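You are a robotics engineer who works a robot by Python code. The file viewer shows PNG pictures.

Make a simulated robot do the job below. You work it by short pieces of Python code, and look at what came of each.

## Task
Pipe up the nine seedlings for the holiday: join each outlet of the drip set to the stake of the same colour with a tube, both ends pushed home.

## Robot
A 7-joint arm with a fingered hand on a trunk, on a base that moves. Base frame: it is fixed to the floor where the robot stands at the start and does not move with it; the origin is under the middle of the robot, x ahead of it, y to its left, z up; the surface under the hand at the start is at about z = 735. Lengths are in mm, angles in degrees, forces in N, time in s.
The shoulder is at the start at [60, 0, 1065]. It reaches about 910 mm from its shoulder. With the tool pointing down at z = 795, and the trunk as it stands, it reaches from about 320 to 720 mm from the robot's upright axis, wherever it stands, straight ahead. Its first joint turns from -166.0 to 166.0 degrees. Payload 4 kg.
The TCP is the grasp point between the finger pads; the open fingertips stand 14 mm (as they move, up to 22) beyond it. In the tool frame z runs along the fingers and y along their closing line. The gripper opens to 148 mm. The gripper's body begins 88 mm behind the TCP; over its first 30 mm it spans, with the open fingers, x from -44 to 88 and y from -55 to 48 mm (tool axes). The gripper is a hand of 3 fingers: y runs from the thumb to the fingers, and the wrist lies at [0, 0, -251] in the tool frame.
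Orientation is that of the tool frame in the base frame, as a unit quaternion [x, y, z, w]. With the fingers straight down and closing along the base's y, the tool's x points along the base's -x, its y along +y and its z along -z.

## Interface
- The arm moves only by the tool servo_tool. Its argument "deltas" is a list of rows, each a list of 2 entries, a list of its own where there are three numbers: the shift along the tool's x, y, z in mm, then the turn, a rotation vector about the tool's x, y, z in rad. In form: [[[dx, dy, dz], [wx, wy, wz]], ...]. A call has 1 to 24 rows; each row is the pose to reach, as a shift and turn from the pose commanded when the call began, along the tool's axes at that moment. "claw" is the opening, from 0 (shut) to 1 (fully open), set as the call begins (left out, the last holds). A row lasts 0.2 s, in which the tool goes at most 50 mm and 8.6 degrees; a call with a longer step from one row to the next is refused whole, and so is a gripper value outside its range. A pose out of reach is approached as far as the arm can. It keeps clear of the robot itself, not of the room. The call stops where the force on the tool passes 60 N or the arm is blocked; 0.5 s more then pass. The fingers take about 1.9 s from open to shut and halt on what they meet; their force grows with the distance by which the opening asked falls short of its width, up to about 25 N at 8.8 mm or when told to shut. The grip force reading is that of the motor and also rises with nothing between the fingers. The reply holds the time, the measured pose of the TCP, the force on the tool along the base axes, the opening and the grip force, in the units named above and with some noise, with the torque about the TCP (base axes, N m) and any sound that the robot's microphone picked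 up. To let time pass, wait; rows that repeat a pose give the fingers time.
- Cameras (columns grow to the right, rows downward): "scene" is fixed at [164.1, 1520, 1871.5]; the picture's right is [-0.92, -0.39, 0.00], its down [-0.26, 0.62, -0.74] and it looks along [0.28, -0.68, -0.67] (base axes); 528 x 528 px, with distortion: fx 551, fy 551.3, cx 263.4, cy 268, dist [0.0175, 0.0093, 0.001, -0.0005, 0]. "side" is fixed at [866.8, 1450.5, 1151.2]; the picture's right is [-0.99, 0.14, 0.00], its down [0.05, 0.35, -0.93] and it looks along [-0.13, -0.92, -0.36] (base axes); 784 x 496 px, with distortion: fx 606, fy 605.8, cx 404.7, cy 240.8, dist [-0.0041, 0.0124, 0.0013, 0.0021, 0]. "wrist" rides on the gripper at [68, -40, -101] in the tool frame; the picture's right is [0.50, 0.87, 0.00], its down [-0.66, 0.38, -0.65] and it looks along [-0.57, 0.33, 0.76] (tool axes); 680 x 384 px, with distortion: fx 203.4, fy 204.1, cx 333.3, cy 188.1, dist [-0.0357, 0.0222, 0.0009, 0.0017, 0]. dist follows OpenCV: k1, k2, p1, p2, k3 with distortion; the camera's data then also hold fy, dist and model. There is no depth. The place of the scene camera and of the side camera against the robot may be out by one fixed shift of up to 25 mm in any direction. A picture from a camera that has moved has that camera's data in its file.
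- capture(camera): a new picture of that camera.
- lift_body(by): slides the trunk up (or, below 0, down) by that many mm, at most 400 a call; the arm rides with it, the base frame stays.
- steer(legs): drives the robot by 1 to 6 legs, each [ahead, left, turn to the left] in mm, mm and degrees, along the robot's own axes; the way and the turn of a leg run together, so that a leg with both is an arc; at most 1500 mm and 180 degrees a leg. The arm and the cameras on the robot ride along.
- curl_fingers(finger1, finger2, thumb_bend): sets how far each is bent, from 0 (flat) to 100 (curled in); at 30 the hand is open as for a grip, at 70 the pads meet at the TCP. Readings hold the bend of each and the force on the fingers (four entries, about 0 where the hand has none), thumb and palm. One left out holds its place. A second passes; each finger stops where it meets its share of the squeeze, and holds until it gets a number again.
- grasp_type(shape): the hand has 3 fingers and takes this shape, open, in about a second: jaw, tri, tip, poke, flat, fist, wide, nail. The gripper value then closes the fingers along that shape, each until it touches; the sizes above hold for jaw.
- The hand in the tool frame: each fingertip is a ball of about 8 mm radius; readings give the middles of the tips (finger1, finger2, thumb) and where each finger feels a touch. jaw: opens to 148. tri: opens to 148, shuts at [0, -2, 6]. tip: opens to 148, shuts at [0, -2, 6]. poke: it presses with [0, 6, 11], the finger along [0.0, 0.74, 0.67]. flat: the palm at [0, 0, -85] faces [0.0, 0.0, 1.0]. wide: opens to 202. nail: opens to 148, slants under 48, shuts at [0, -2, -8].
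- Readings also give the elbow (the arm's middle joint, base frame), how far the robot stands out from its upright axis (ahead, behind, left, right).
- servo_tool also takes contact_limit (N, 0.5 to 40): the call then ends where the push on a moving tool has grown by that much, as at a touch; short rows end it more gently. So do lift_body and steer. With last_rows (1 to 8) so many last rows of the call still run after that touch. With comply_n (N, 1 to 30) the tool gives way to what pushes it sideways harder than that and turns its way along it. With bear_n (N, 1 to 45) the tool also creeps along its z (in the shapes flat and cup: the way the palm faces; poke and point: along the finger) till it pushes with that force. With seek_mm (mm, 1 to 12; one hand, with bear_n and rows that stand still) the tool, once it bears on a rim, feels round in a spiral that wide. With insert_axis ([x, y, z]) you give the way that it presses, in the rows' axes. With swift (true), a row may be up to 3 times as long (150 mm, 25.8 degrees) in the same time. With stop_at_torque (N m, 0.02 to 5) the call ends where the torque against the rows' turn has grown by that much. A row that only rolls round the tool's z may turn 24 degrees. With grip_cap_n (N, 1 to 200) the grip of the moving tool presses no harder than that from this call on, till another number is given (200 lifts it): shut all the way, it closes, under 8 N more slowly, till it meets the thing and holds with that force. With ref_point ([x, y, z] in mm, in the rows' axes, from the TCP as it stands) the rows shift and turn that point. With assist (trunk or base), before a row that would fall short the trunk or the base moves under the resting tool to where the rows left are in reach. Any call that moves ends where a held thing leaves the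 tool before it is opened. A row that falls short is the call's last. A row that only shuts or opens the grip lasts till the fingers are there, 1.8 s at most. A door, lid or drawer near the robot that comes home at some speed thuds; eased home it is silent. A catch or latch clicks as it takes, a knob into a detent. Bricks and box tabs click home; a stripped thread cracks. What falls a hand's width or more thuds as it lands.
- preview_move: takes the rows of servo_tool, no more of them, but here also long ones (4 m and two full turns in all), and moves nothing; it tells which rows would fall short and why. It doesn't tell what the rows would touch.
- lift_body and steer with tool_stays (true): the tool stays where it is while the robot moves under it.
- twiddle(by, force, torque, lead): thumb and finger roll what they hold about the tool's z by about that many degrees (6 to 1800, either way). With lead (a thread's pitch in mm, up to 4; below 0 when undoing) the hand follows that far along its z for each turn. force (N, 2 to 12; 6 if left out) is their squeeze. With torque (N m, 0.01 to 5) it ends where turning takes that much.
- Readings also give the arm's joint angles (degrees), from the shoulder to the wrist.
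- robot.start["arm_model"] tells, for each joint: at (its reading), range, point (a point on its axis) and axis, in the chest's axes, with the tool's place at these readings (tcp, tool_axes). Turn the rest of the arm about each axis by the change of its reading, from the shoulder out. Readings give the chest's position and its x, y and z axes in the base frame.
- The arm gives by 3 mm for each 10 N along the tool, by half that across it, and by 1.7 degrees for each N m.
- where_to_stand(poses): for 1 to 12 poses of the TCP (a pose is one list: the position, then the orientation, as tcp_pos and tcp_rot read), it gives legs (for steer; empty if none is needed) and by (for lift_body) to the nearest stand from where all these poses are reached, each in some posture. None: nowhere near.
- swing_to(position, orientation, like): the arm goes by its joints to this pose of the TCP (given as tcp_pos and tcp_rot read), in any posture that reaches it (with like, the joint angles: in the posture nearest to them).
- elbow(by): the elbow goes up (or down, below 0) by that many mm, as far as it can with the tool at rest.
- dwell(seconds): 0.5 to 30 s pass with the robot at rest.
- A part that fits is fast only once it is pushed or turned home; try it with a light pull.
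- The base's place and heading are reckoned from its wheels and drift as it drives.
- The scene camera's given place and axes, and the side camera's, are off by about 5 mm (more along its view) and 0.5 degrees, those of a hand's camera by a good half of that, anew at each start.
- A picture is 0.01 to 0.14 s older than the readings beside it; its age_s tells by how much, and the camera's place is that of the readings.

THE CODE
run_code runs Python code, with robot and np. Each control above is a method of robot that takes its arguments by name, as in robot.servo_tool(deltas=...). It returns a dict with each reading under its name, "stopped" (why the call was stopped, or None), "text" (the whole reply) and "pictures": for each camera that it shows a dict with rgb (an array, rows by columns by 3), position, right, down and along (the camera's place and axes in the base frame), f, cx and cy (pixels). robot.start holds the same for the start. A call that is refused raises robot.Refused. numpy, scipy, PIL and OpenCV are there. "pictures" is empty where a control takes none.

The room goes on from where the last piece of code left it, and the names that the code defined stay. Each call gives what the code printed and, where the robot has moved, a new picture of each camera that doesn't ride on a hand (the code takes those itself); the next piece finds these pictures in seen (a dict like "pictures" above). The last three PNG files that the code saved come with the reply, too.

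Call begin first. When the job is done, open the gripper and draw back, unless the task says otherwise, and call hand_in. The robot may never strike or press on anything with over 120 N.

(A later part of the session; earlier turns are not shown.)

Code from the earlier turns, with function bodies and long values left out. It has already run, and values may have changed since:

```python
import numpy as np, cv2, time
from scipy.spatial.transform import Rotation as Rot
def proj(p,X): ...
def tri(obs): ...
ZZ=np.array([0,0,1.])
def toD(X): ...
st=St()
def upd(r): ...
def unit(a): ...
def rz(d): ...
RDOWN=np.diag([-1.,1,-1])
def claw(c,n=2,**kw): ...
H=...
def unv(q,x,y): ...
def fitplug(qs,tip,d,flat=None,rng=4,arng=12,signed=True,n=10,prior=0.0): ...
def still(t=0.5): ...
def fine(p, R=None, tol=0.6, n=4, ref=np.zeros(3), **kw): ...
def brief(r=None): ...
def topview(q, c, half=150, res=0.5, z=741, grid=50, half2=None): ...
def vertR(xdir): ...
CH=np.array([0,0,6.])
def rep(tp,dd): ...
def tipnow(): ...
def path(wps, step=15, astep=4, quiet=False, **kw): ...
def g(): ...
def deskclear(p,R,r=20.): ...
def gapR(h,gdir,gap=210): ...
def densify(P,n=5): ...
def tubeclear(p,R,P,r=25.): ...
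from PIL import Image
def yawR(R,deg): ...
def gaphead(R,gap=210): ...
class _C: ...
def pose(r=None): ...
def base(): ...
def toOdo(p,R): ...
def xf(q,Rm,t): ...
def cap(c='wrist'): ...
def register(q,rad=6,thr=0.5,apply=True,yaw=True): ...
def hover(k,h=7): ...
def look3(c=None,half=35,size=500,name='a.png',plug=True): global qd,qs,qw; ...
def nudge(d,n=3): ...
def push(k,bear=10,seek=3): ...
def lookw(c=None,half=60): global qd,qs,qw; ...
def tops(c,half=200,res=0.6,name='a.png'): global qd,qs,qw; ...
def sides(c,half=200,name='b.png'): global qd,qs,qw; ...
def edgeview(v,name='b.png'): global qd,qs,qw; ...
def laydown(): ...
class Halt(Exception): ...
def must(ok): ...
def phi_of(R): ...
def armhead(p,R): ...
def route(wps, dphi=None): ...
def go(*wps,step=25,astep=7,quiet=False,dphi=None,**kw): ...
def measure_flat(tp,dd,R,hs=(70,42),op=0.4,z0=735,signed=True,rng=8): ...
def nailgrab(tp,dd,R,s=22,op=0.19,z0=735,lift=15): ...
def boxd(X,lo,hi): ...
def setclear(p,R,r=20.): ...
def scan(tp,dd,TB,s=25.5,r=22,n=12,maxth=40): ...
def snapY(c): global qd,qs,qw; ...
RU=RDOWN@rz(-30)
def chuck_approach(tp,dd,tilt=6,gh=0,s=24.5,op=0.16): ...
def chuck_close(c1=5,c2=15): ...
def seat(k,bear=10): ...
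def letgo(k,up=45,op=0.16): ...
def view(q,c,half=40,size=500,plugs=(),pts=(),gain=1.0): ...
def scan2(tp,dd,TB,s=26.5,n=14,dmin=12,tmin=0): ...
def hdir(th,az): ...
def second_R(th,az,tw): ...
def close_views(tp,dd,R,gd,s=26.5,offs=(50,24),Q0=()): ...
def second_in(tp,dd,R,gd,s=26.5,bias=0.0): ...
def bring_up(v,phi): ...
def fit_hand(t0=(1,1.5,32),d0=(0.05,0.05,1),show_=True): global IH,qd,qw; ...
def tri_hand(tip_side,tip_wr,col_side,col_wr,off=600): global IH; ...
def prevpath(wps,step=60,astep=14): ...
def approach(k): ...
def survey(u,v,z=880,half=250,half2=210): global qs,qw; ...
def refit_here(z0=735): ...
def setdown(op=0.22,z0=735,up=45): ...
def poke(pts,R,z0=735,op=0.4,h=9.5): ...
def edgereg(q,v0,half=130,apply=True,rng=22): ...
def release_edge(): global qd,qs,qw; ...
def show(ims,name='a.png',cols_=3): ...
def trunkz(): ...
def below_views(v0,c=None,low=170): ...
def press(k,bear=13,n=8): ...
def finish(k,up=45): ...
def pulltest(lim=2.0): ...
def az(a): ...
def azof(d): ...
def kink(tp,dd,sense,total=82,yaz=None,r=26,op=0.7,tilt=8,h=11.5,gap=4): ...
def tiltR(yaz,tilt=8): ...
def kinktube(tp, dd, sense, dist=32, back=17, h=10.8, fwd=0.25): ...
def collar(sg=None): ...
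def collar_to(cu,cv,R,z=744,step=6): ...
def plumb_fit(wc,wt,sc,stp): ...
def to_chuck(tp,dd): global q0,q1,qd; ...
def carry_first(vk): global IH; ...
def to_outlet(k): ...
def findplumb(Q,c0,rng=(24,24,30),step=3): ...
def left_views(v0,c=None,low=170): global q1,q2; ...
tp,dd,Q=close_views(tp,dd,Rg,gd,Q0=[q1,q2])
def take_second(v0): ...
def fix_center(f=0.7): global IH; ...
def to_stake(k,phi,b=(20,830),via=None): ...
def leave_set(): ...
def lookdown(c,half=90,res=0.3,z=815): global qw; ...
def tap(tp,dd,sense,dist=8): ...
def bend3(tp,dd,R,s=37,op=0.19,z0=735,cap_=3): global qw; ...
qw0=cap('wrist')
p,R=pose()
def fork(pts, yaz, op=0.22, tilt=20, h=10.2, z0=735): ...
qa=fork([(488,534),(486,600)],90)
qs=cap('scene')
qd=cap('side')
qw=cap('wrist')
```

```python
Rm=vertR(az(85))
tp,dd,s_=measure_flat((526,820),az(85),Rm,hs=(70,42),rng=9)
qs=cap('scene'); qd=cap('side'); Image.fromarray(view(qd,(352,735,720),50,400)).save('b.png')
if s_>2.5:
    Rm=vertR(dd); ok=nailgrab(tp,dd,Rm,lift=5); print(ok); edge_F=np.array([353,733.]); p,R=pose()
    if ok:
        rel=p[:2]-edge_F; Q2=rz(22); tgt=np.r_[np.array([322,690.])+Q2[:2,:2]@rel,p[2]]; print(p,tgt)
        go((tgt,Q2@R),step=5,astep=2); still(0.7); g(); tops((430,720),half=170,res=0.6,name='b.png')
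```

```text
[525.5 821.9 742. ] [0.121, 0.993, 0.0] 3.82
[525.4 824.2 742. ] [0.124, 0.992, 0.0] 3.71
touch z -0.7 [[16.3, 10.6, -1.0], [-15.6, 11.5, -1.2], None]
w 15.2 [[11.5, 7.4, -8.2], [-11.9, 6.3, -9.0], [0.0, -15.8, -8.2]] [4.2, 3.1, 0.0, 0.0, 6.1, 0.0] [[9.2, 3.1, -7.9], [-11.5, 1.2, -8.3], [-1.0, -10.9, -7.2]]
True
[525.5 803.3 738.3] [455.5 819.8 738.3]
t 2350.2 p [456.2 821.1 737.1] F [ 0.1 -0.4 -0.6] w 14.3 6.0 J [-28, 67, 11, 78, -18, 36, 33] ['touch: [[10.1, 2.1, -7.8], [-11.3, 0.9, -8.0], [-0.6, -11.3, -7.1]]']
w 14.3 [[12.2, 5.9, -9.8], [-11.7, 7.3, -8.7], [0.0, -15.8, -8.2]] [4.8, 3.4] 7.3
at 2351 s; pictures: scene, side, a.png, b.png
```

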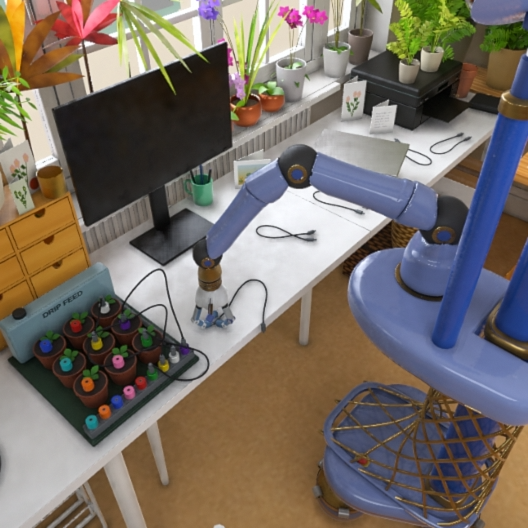

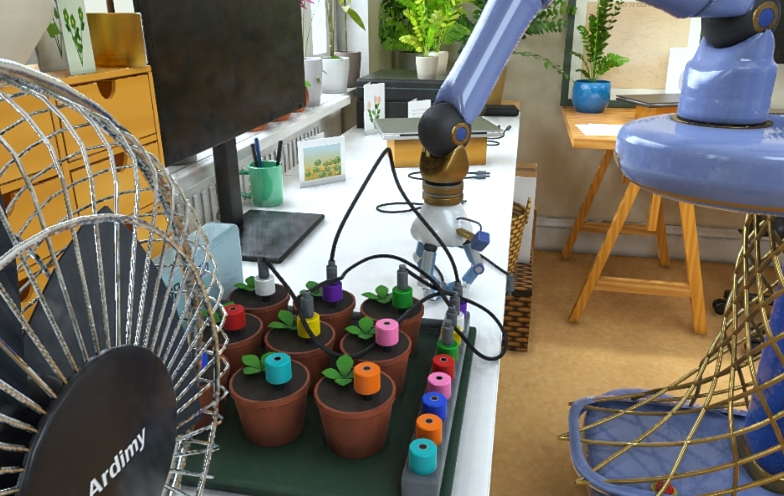

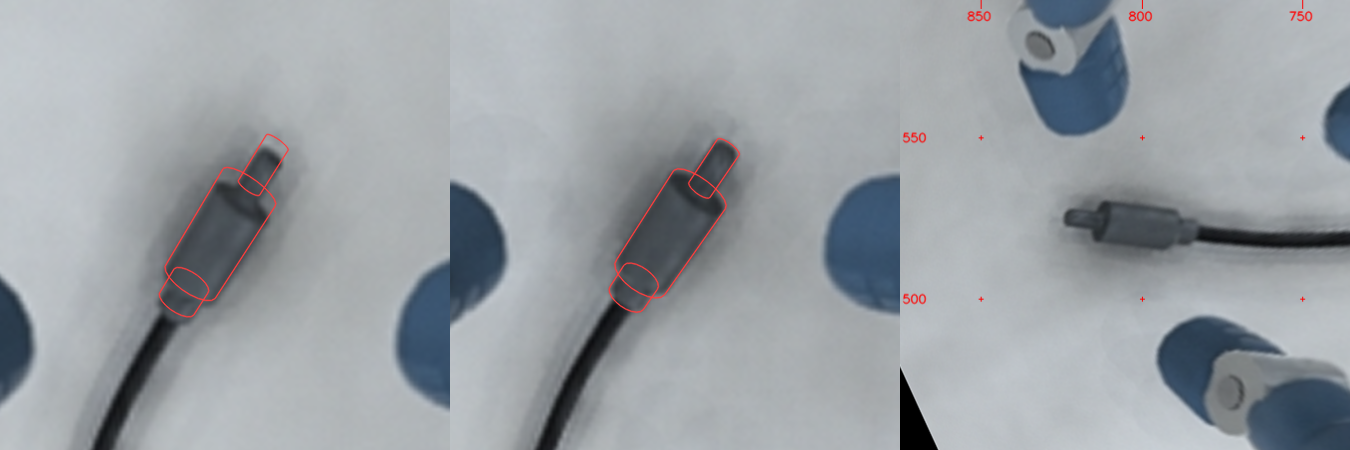

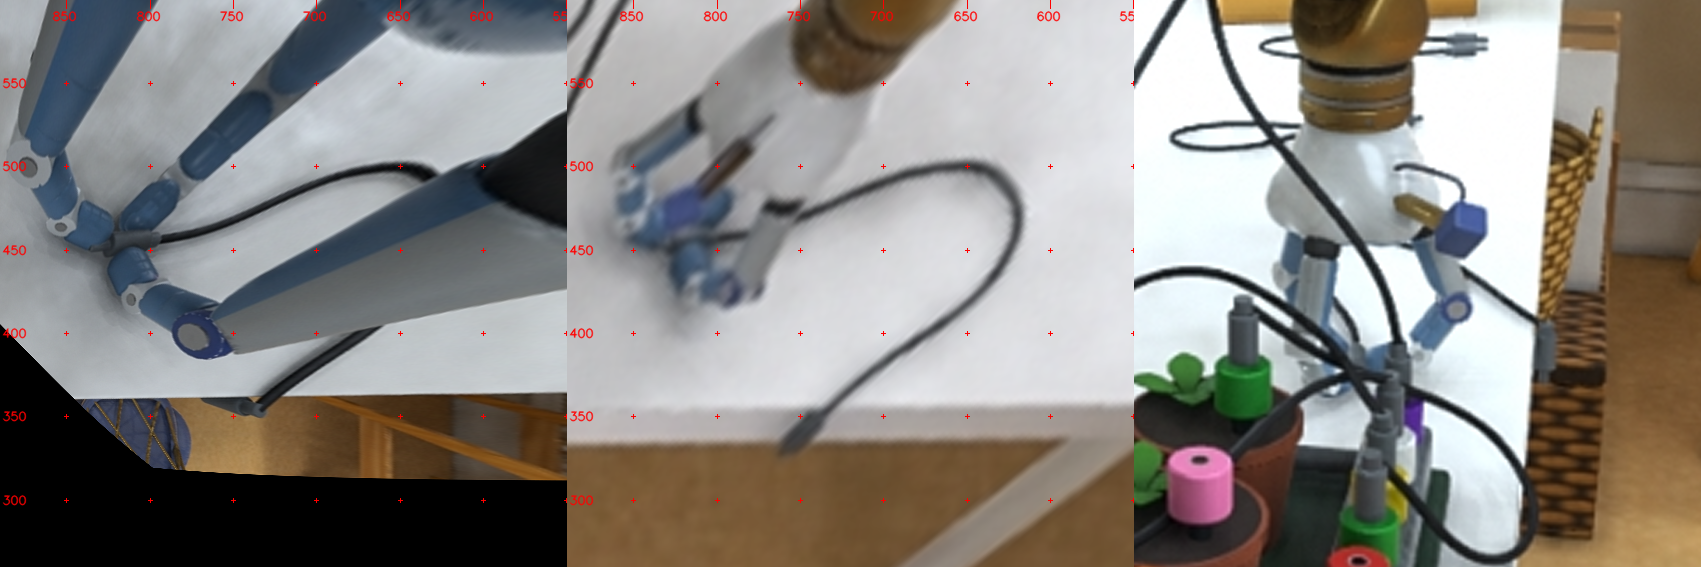

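```python
p,R=pose(); R1=vertR(az(118))
go(((408,850,p[2]+1),R1),step=5,astep=2); still(0.7); g(); tops((430,720),half=170,res=0.6,name='b.png')
```

```text
t 2353.8 p [407.  849.  739.9] F [0.4 0.3 0.1] w 14.3 5.9 J [-32, 65, 13, 84, -22, 33, 30] ['touch: [[10.7, 2.2, -7.9], [-11.4, 1.6, -8.1], [-1.1, -11.7, -7.1]]']
w 14.3 [[12.2, 5.9, -9.8], [-11.7, 7.3, -8.7], [0.0, -15.8, -8.2]] [4.7, 3.4] 7.1
at 2355 s; pictures: scene, side, b.png
```

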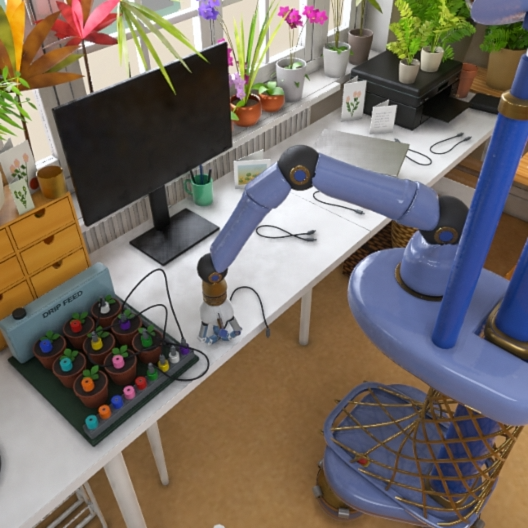

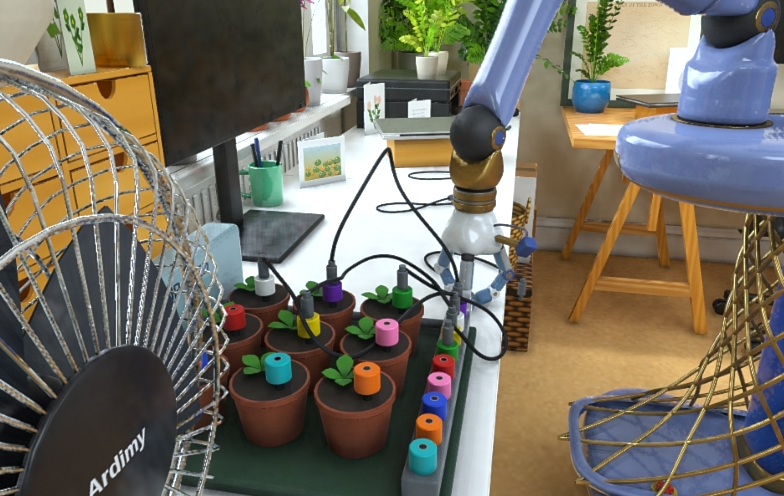

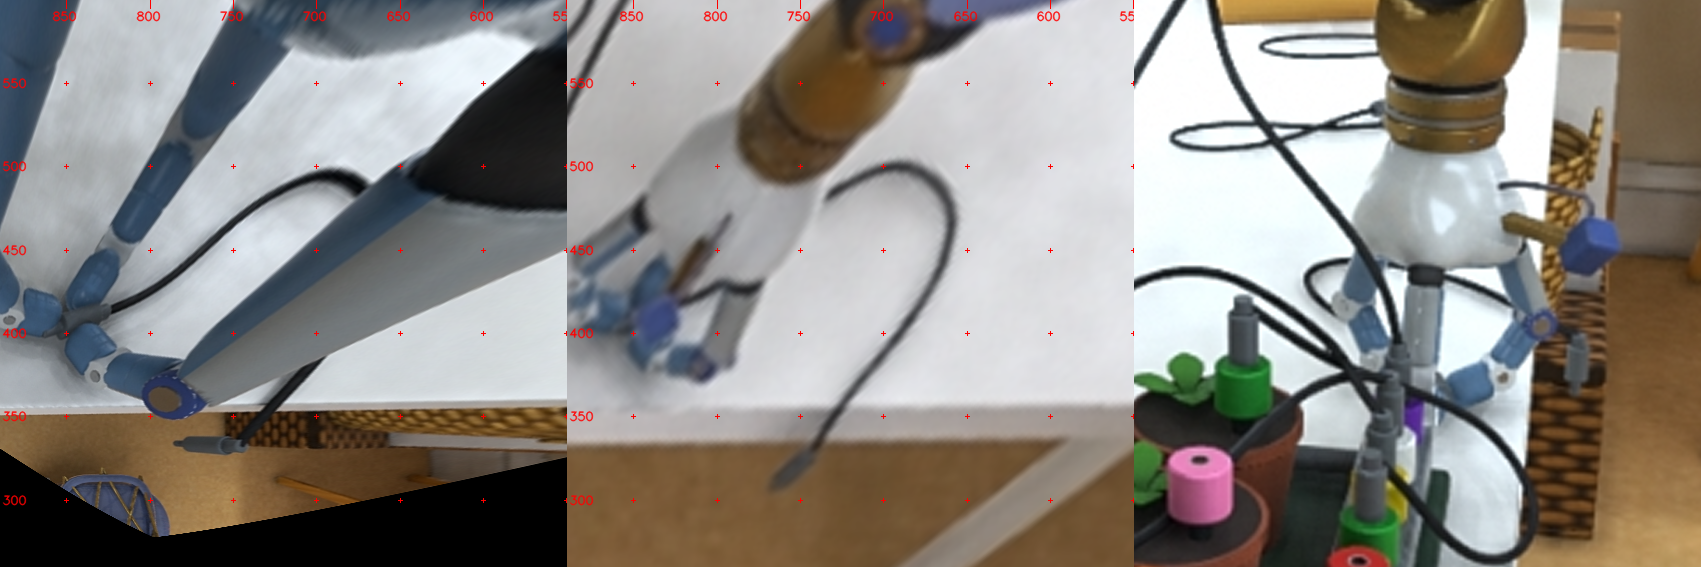

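```python
p,R=pose()
go(((385,852,p[2]),vertR(az(125))),step=5,astep=2,quiet=True); still(0.4); qa=cap('scene')
go(((405,862,p[2]),vertR(az(120))),((424,866,p[2]),vertR(az(115))),step=4,astep=2); still(0.7); g()
qs=cap('scene'); qd=cap('side'); qw=cap('wrist')
show([topview(qa,(430,740),half=170,res=0.6),topview(qs,(430,740),half=170,res=0.6),topview(qw,(430,740),half=170,res=0.6)],'b.png')
```

```text
Traceback (most recent call last):
  File "code270", line 2, in <module>
    go(((385,852,p[2]),vertR(az(125))),step=5,astep=2,quiet=True); still(0.4); qa=cap('scene')
                                                                   ~~~~~^^^^^
  File "code14", line 56, in still
    def still(t=0.5): return upd(robot.dwell(seconds=t))
                                 ~~~~~~~~~~~^^^^^^^^^^^
Refused: 0.4 is not a number from 0.5 to 30
at 2356 s; pictures: scene, side
```

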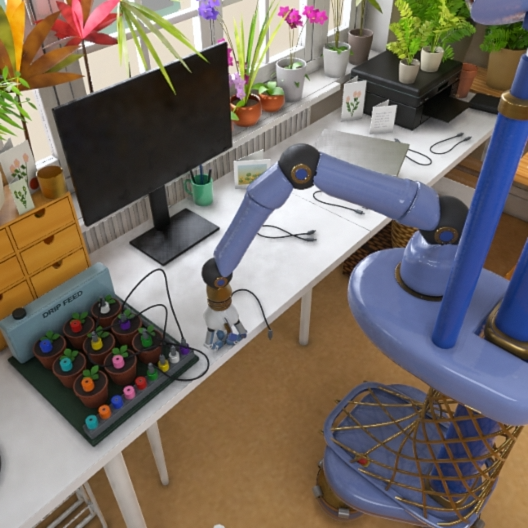

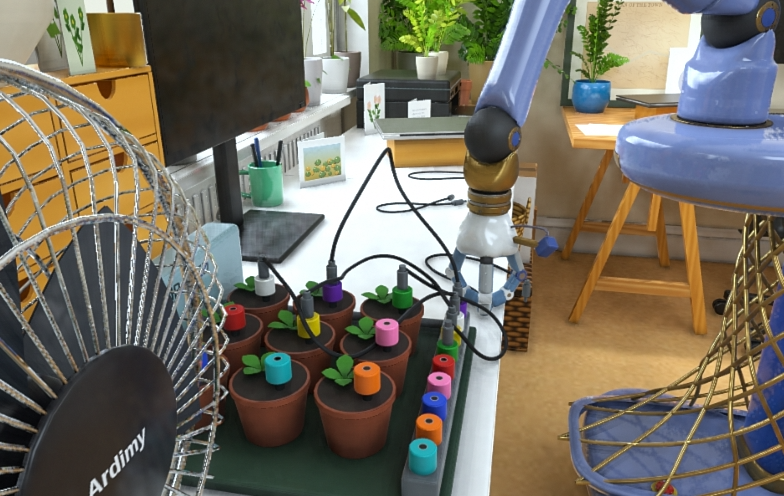

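```python
qa=cap('scene')
go(((405,862,p[2]),vertR(az(120))),((424,866,p[2]),vertR(az(115))),step=4,astep=2); still(0.7); g()
qs=cap('scene'); qd=cap('side'); qw=cap('wrist')
show([topview(qa,(430,740),half=170,res=0.6),topview(qs,(430,740),half=170,res=0.6),topview(qw,(430,740),half=170,res=0.6)],'b.png')
```

```text
t 2358.7 p [424.2 867.3 739.9] F [ 0.  -0.1  0.3] w 14.3 5.8 J [-33, 68, 13, 77, -20, 38, 29] ['touch: [[10.5, 2.3, -8.1], [-11.1, 0.9, -7.3], [-1.4, -11.1, -7.3]]']
w 14.3 [[12.2, 5.9, -9.8], [-11.7, 7.3, -8.7], [-0.6, -16.3, -8.4]] [4.7, 3.4] 7.0
at 2359 s; pictures: scene, side, b.png
```

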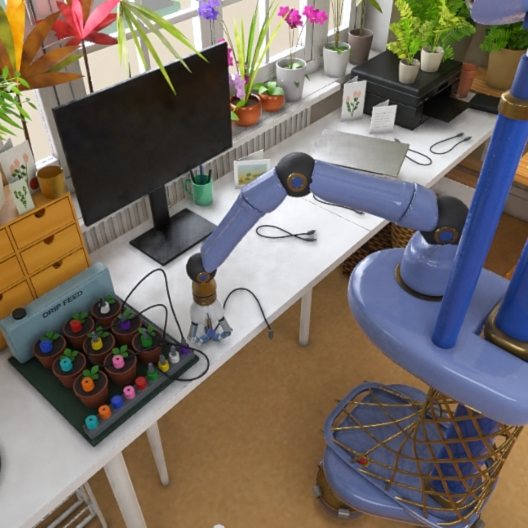

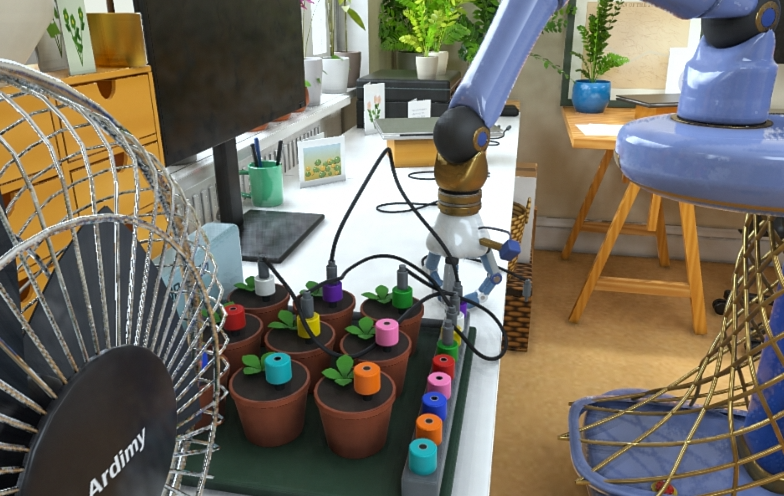

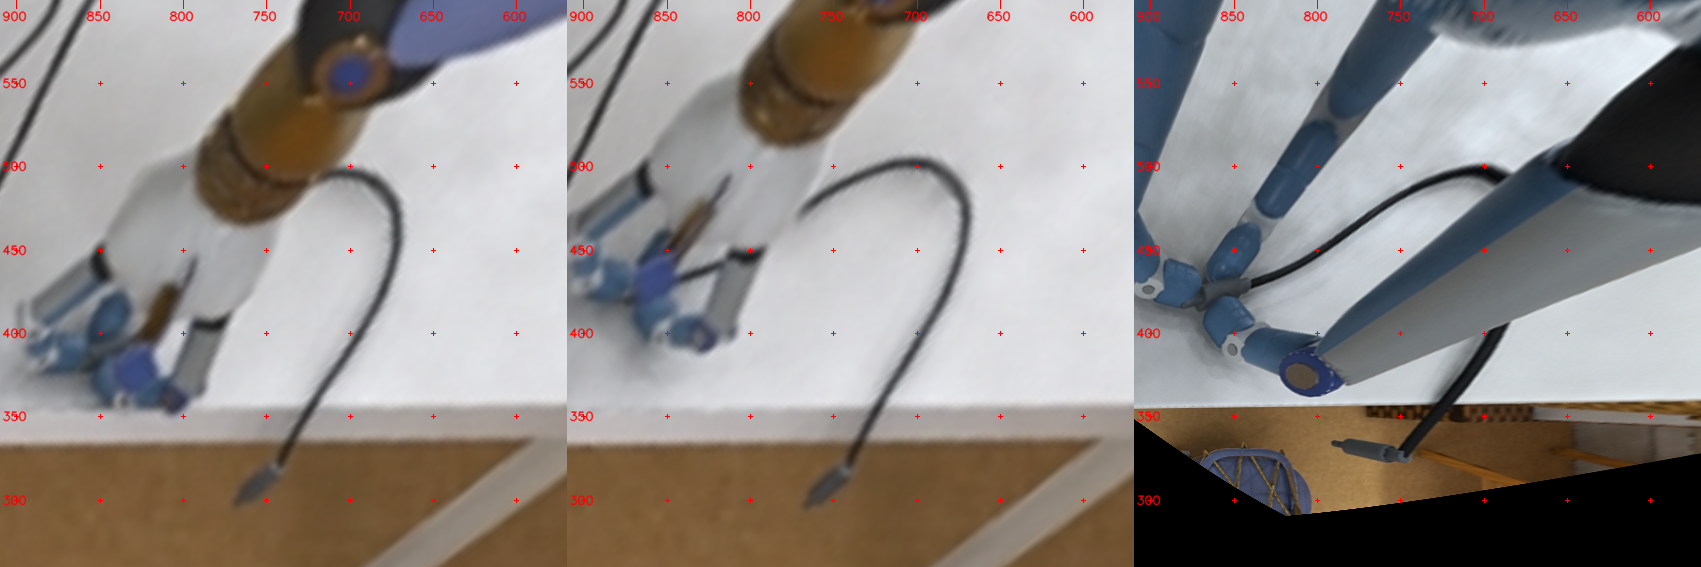

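```python
p,R=pose(); go(((440,868,p[2]-1),vertR(az(110))),step=4,astep=2,quiet=True)
claw(0.18,n=4,grip_cap_n=200); still(0.7); p,R=pose(); go((p+ZZ*50,R),step=10,quiet=True)
upd(robot.grasp_type(shape='jaw')); claw(0.35)
go(((345,760,810),RDOWN@rz(10)),step=20); still(); qw=cap('wrist'); qd=cap('side'); qs=cap('scene'); c=np.array([322,735,705.])
show([view(qw,c,60,500),view(qd,c,70,500),view(qs,c+np.array([95,20,15]),170,500)],'b.png')
```

```text
t 2370.3 p [348.3 761.4 810.2] F [-0.4 -0.3  0.5] w 51.4 0.1 J [-19, 47, 23, 114, -40, 27, -8] []
at 2371 s; pictures: scene, side, b.png
```

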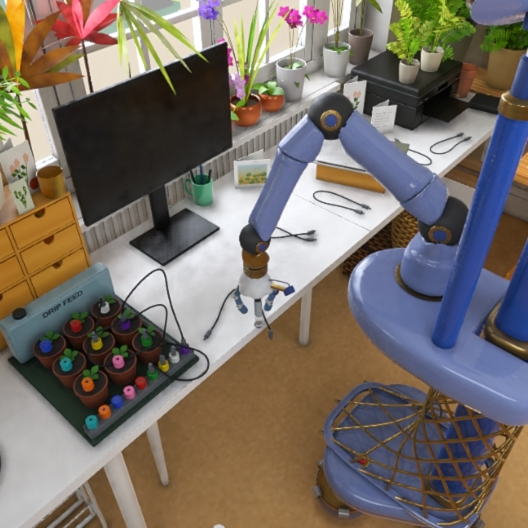

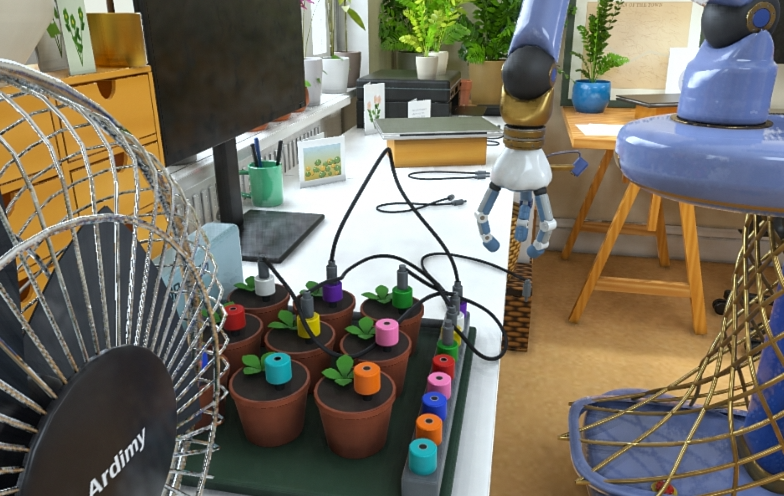

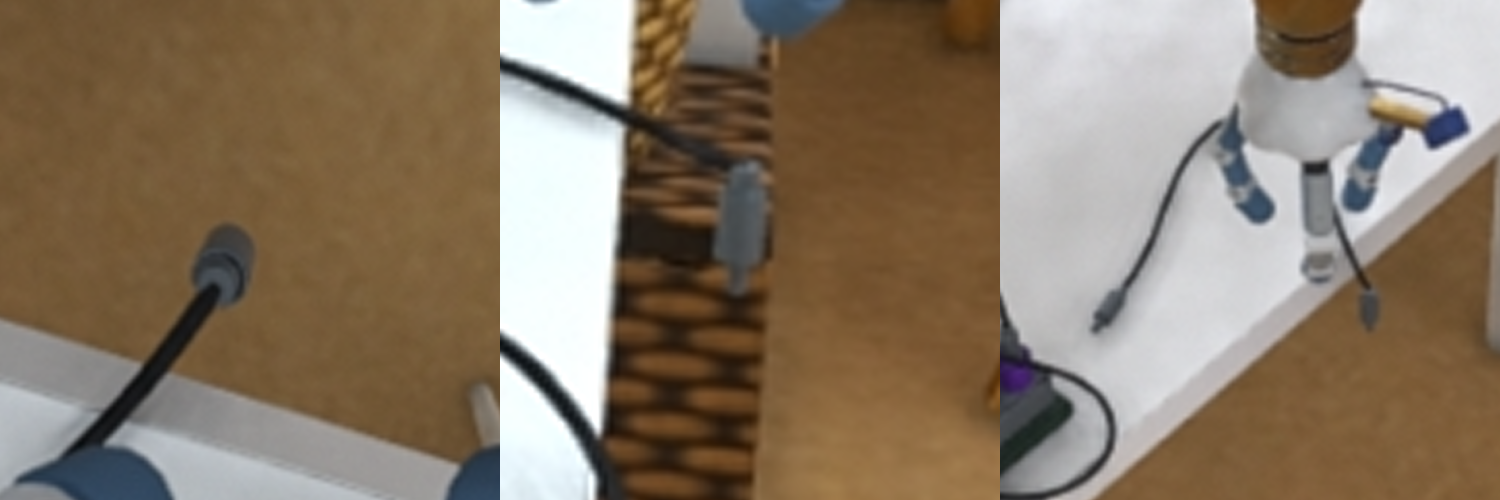

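```python
Xc,e=tri([(qw,unv(qw,219,284)),(qd,unv(qd,246,166))]); print(Xc,e)
tp=Xc-ZZ*38.6; dd=-ZZ*1.0; q0=qw; claw(0.3,n=1)
go((tp+np.array([-6,0,98]),RU),step=15,astep=8); still(0.7)
q1=cap('wrist'); qd=cap('side'); edgereg(q1,tp[1],half=80,apply=False)
t1,d1,s_=fitplug([q0,q1],tp,dd,signed=False,rng=2,arng=2,prior=0.15); print(t1,d1,s_)
show([view(q,t1-d1*19,45,450,plugs=[(t1,d1)],gain=1.3) for q in (q0,q1,qd)],'a.png')
c=t1-dd*25
for gh in (-5,-12,-20):
    R,gd_=gapR(np.array([-np.sin(np.radians(7)),0,np.cos(np.radians(7))]),az(gh),210); print(gh,[round(float(deskclear(c+ZZ*dz-R@CH,R,20)[0]),1) for dz in (0,10,20)])
```

```text
[324.9 730.7 728.7] [array([ 0. , -0.1]), array([-0., -0.])]
t 2373.3 p [316.1 730.8 790.1] F [-0.8 -0.6  0. ] w 45.2 0.1 J [-15, 48, 25, 122, -56, 22, -33] []
edge at 358.0 slope -0.96 deg, n=67, inside False, span 152
[326.9 730.3 690.3] [ 0.  0. -1.] 2.0553293435199467
-5 [4.7, 6.1, 9.8]
-12 [1.5, 3.4, 7.7]
-20 [-1.7, 1.1, 5.7]
at 2374 s; pictures: scene, side, a.png
```

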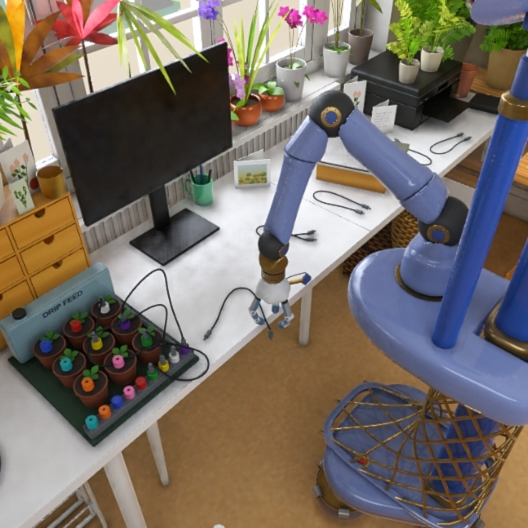

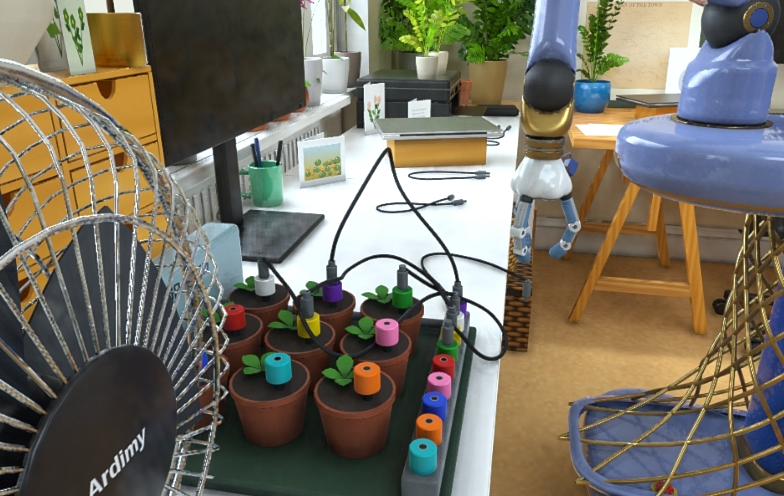

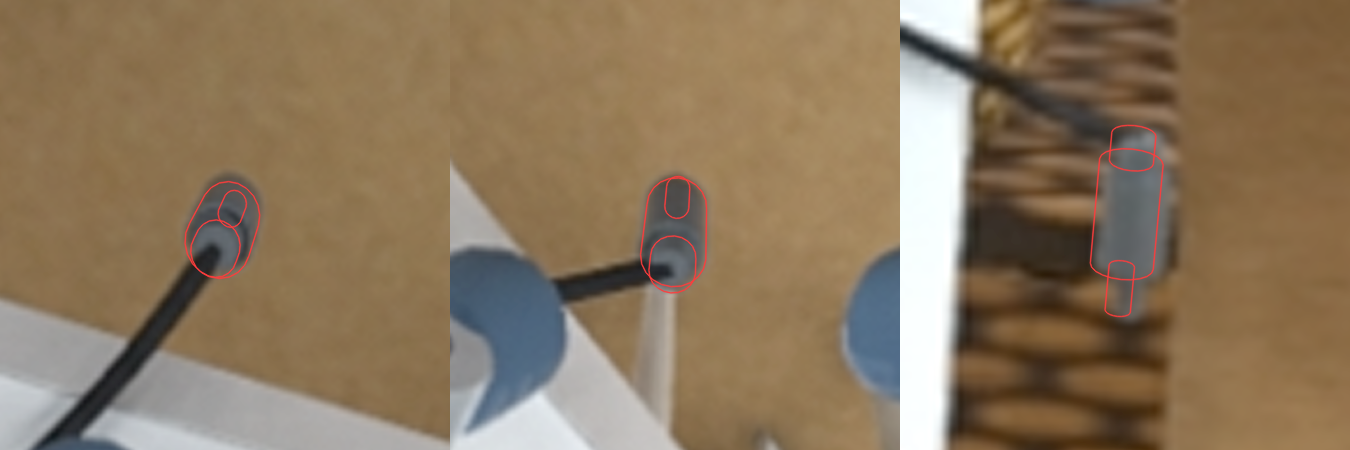

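```python
tp=np.array([325.8,730.4,689.8])
Rg=chuck_approach(tp,dd,tilt=9,gh=-8,s=26,op=0.15); still(0.5)
q1=cap('wrist'); qd=cap('side'); rep(tp,dd)
show([view(q,tp-dd*19,45,450,plugs=[(tp,dd)],gain=1.3) for q in (q1,qd)],'a.png')
```

```text
err [ 1.  -0.2 -1.1]
tip in tool [ 2.9  0.9 32.9] dir [0.14, 0.06, 0.99] theta 9 axis at z=6: [-1.  -0.6  6. ] s=27.2
at 2384 s; pictures: scene, side, a.png
```

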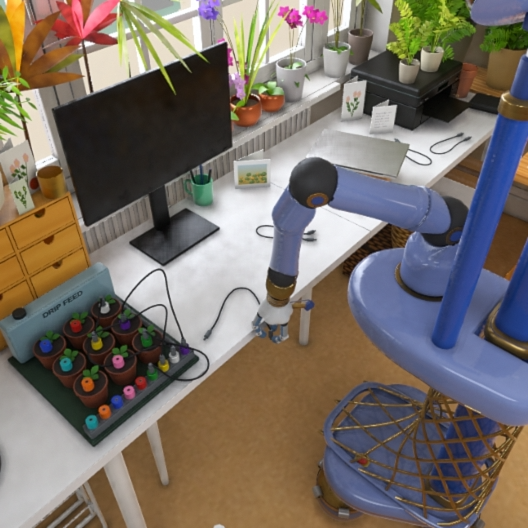

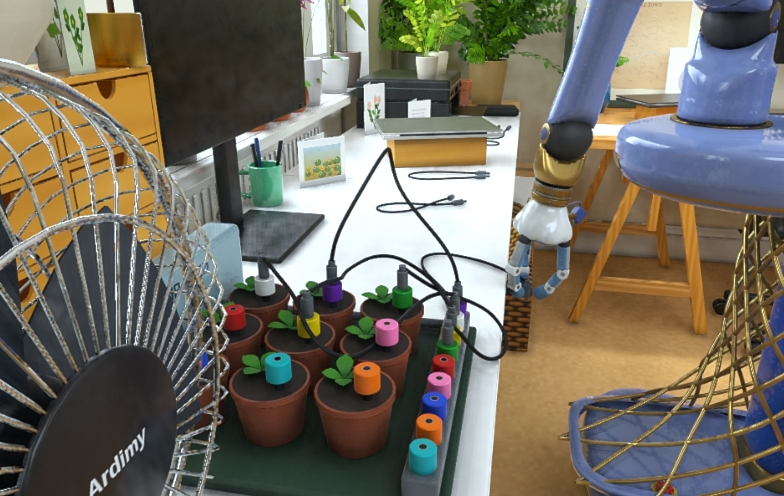

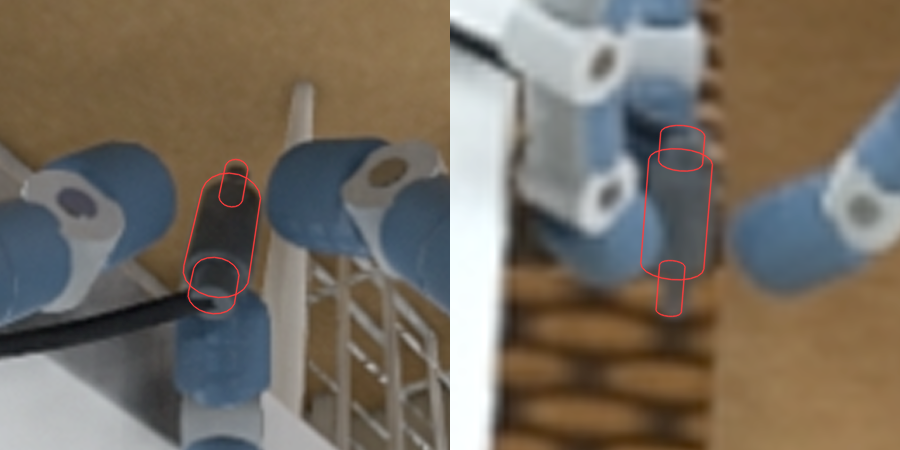

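```python
chuck_close(); carry_first(H['o_pink'][1])
```

```text
w 9.8 [[10.8, 6.7, 5.9], [-10.5, 6.8, 5.7], [0.1, -11.2, 6.0]] [4.8, 4.3] 4.6
w 10.4 [[10.1, 5.9, 4.7], [-11.1, 5.7, 5.4], [-0.3, -10.1, 4.5]] [12.6, 12.8] 13.3
[[6.1, 3.9, 5.0], [-5.9, 4.3, 4.6], [-0.2, -4.7, 4.5]]
w 10.4 [[10.1, 5.9, 4.7], [-11.1, 5.7, 5.4], [-0.3, -10.1, 4.5]] [12.7, 12.9] 13.0
w 10.4 [[10.5, 4.9, 4.7], [-11.1, 5.7, 5.4], [-0.3, -10.1, 4.5]] [12.6, 12.8] 12.1
base [-92.3 820.8   1.1] t 2399.4 p [ 250.4  855.9 1165.3] F [ 0.5 -0.9 -0.4] w 10.4 15.2 J [40, -17, 37, 118, 10, 75, -126] ['touch: [[6.1, 2.1, 4.8], [-6.5, 3.1, 5.0], [0.2, -5.3, 4.5]]']
t 2408.2 p [ 279.6  850.4 1119.9] F [-0.2  0.2  0.8] w 10.4 15.0 J [91, -37, 61, 106, 32, 94, 27] ['touch: [[6.5, 3.2, 5.2], [-5.8, 4.9, 5.8], [0.6, -5.2, 4.9]]']
w 10.4 [[10.5, 4.9, 4.7], [-11.1, 5.7, 5.4], [-0.3, -10.1, 4.5]] [12.7, 12.7] 11.9
t 2411.1 p [292.  900.5 929.4] F [-0.6  0.4 -0.7] w 10.4 14.6 J [95, -46, 85, 127, 51, 68, 24] ['touch: [[6.3, 2.5, 5.0], [-5.7, 4.4, 4.8], [-0.7, -4.7, 5.4]]']
w 10.4 [[10.5, 4.9, 4.7], [-11.1, 5.7, 5.4], [-0.3, -10.1, 4.5]] [12.7, 12.8] 11.7
at 2413 s; pictures: scene, side, a.png
```

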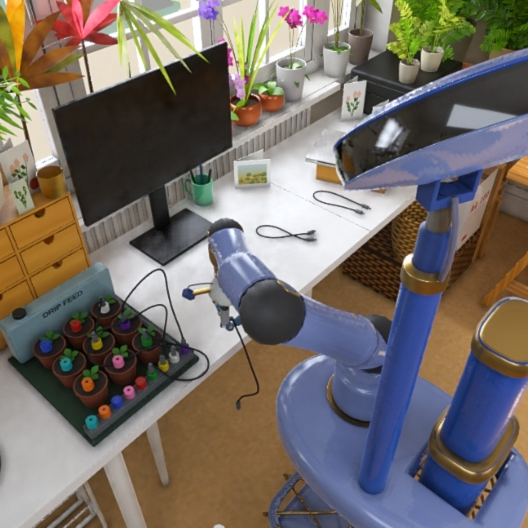

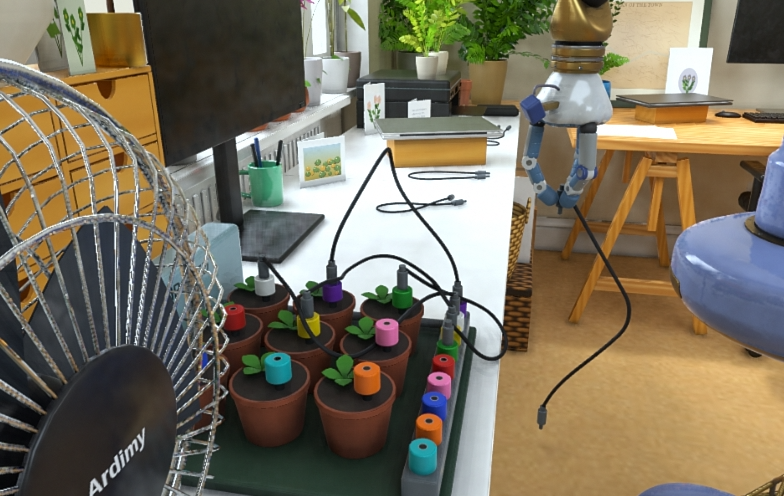

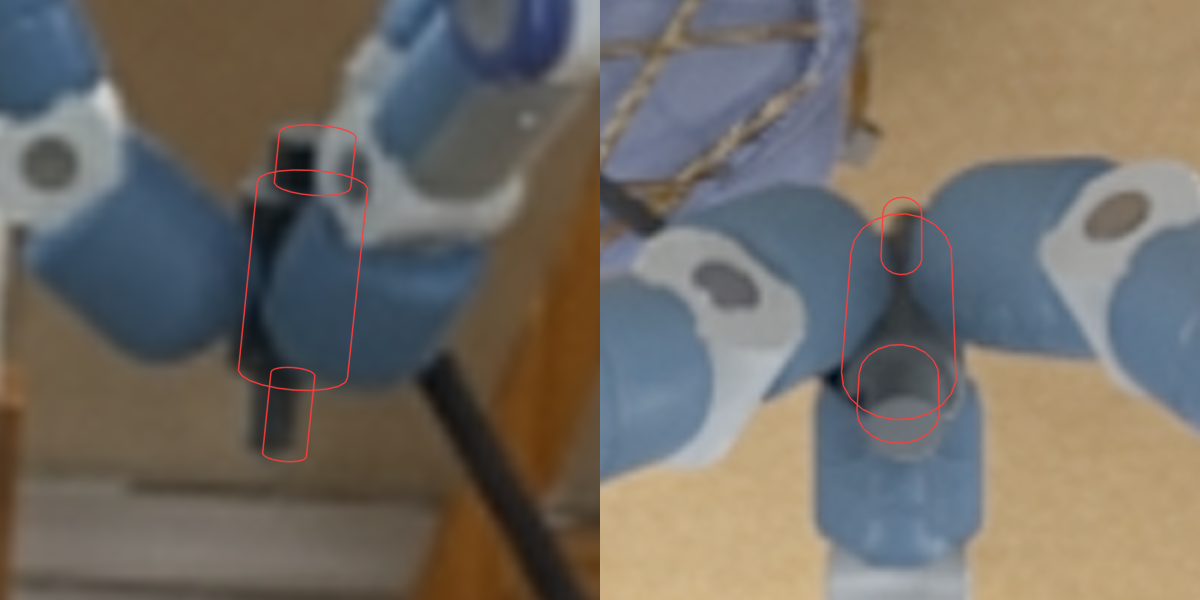

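```python
def plain(like):
    p,R=pose(); P,Qn=toOdo(p,R); r=upd(robot.swing_to(position=P,orientation=Qn,like=like)); brief(); print('elbow',toD(st.r['elbow']))
plain([5,8,20,127,0,47,80]); g()
IH=(np.array([0.2,0.4,29.0]),unit([0.01,0.0,1.]))
k='o_pink'; to_outlet(k); approach(k)
```

```text
t 2415.9 p [292.  899.6 929.5] F [-0.4  0.6  0. ] w 10.5 15.4 J [5, 6, 18, 127, -3, 47, 77] ['touch: [[6.4, 3.0, 4.9], [-5.3, 4.6, 4.2], [0.3, -5.6, 5.8]]']
elbow [  34.6  829.2 1372.1]
w 10.5 [[10.5, 4.9, 4.7], [-11.1, 5.7, 5.4], [-0.3, -10.1, 4.5]] [12.6, 12.8] 11.6
t 2421.5 p [ 410.  1136.6  888.9] F [ 0.7 -0.8  0.6] w 10.5 15.2 J [-21, 42, 22, 81, -16, 60, 107] ['touch: [[5.6, 3.1, 4.7], [-6.1, 3.7, 4.7], [-0.2, -4.3, 4.7]]']
elbow [ 190.6  927.7 1268.8]
reg [('o_pink', [3.0, 2.2]), ('o_blue', [3.2, 1.8]), ('o_orange', [3.5, 0.8]), ('s_pink', [2.2, 2.0]), ('s_orange', [3.2, 1.5])]
shift [3.1 1.6] yaw -0.08 n 5
reg [('o_pink', [1.2, 1.0]), ('o_blue', [1.5, 0.5]), ('o_orange', [1.5, -0.2]), ('s_pink', [0.2, 0.2])]
shift [1.2 0.3] yaw -0.12 n 4
hover err [ 0.4  0.8 -0.3]
w 10.5 [[11.0, 3.7, 5.5], [-11.1, 5.7, 5.4], [-0.3, -10.1, 4.5]] [12.7, 12.7] 11.4
at 2433 s; pictures: scene, side, a.png
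```

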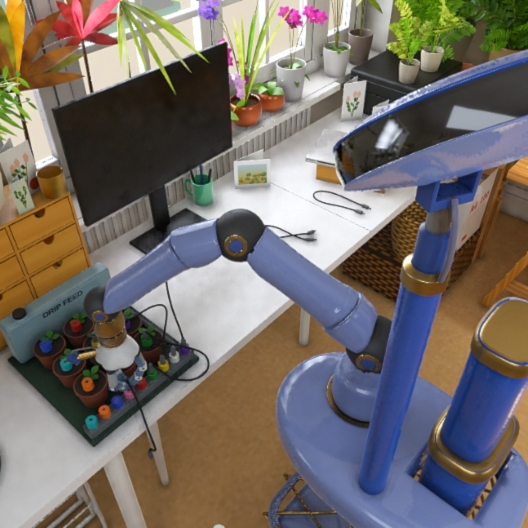

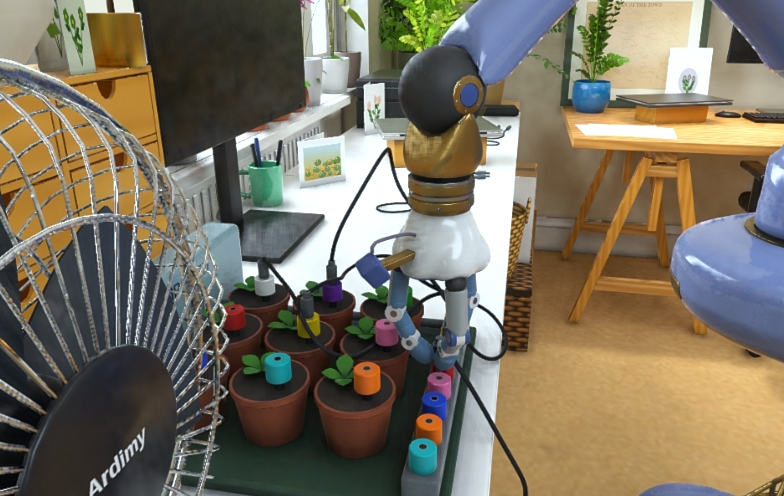

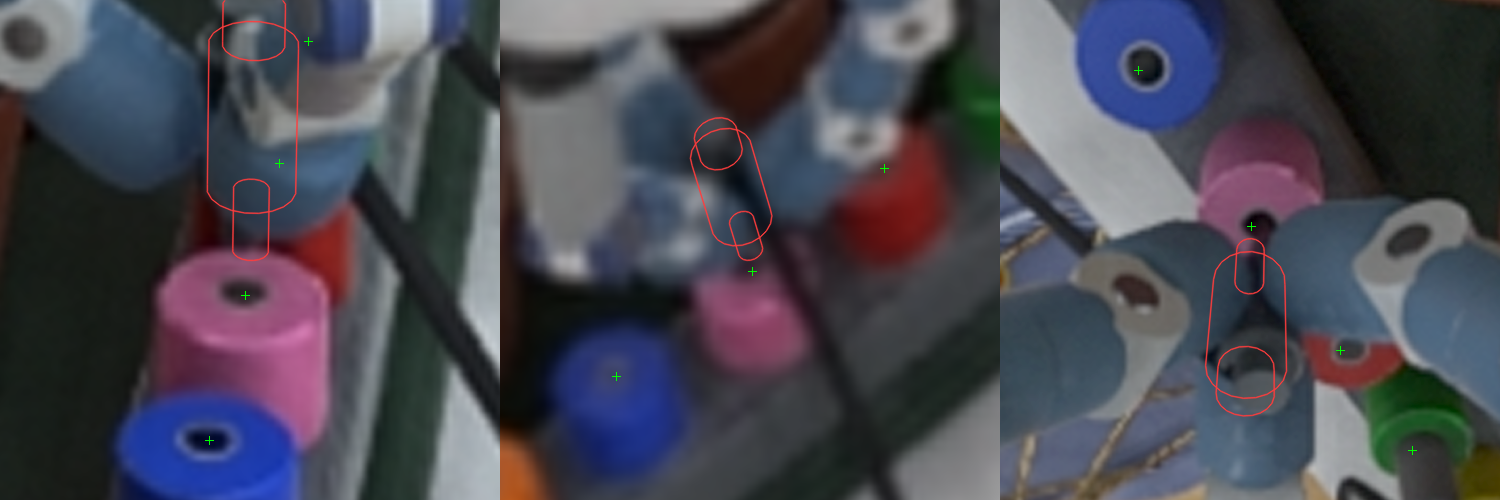

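```python
def finish(k,up=45):
    h=seat(k)
    for b in (12,15):
        if not(h and 'snap' in str(h)) and tipnow()[2]-H[k][2]<-4.0:
            F=toD(st.r.get('mean force',st.r['contact_force']))
            if np.hypot(F[0],F[1])>1.5: nudge((F[0]*0.35,F[1]*0.35,0.2))
            h=press(k,b); print('heard',h)
    if h and 'snap' in str(h):
        if pulltest(): letgo(k,up)
        else: print('PULL FAILED')
    else: print('NO SNAP')
    look3(H[k]+ZZ*12,plug=False)
nudge((0.8,0.3,0)); finish(k)
```

```text
nudged [ 0.6  0.7 -0.7]
touch: tip rel [-0.5  0.4 -3.8] stopped in row 15: the force on the tool changed by as much as was asked; the commanded pose now lies on the row's line, as far along as the tool got [-0.9 -1.  -1.6] None
w 10.5 [[11.0, 3.7, 5.5], [-11.1, 5.7, 5.4], [-0.3, -10.1, 4.5]] [12.7, 13.6] 12.0
seek: tip rel [ -0.4   0.8 -11. ]
t 2445.8 p [ 410.4 1136.4  811.7] F [-0.4  0.7  5.8] w 10.7 14.7 J [-22, 48, 18, 84, -17, 50, 107] ['touch: [[6.9, 3.0, 5.2], [-6.6, 4.4, 5.3], [0.2, -5.1, 4.7]]', 'the tool went since the first touch: [-0.7, -0.4, -5.7]', 'heard: snap', 'stopped in row 6: it sank and bears again, or is held from two sides; the commanded pose is now the measured o']
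w 10.7 [[11.0, 3.7, 5.5], [-11.1, 5.7, 5.4], [-0.3, -10.1, 4.5]] [14.4, 14.2] 13.2
heard snap
pull [(812.0, -1.6), (812.0, -1.8), (812.2, -3.8)] None
at 2452 s; pictures: scene, side, a.png
```

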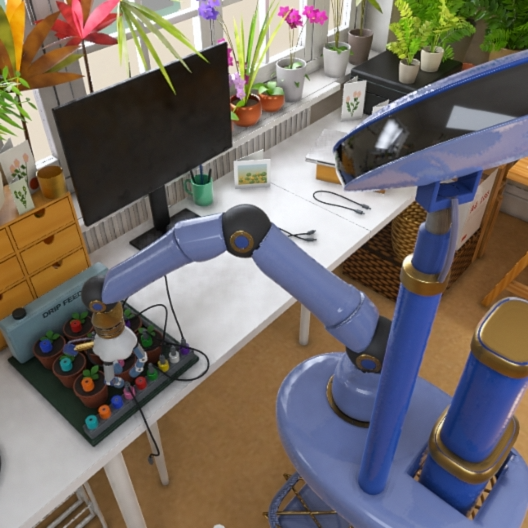

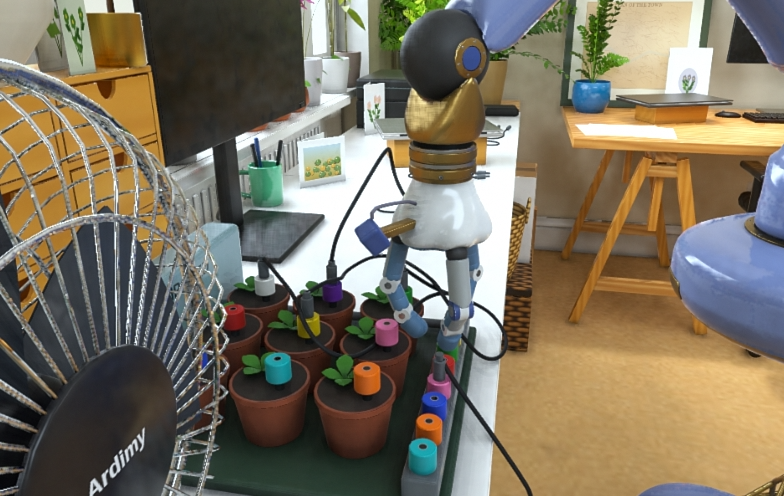

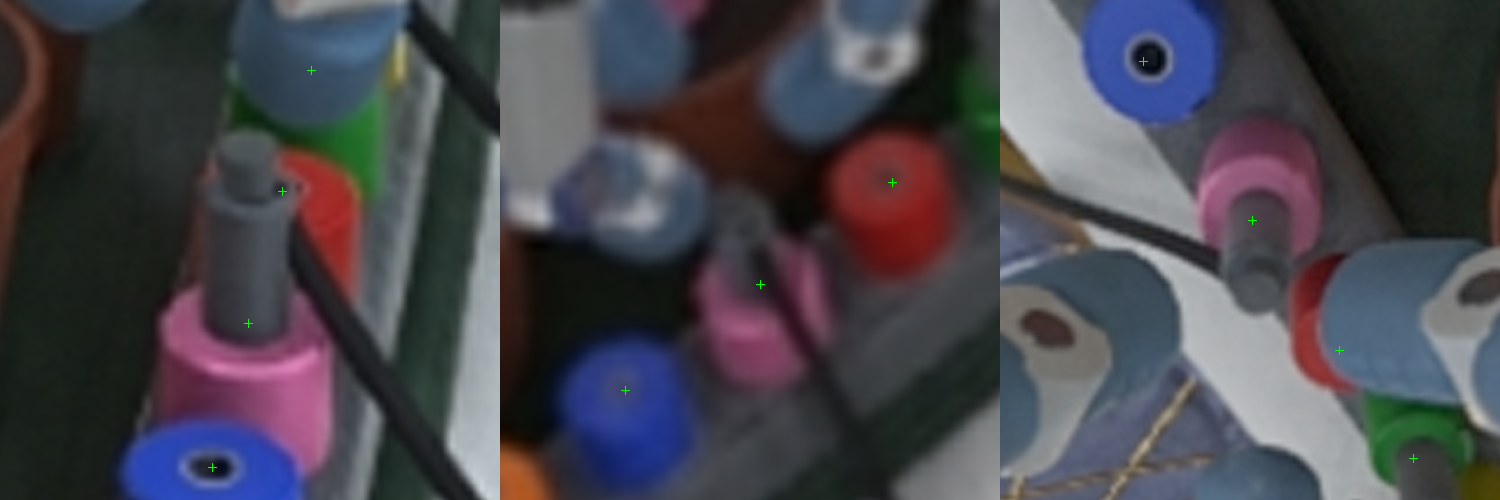

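```python
ims=[]
for q in (Q[0],Q[1],Q[3]):
    im=cv2.resize(q['rgb'],(1020,576)).copy()
    for (u,v) in ((390,1230),(430,1230),(390,1270),(430,1270)):
        P=np.array([[u,v,z] for z in (200,300,400,500,600,700.)]); P=P[(P-q['position'])@q['along']>15]
        if len(P)>1: cv2.polylines(im,[np.clip(proj(q,P)*1.5,-3000,3000).astype(np.int32)],False,(255,0,0) if v==1230 else (0,255,0),1)
    ims.append(im); print(q['position'])
Image.fromarray(np.vstack(ims[:2])).save('a.png')
```

```text
[ 199.6 1106.4  536. ]
[ 256.9 1113.4  494.6]
[ 281.3 1073.1  529.2]
at 2452 s; pictures: a.png
```

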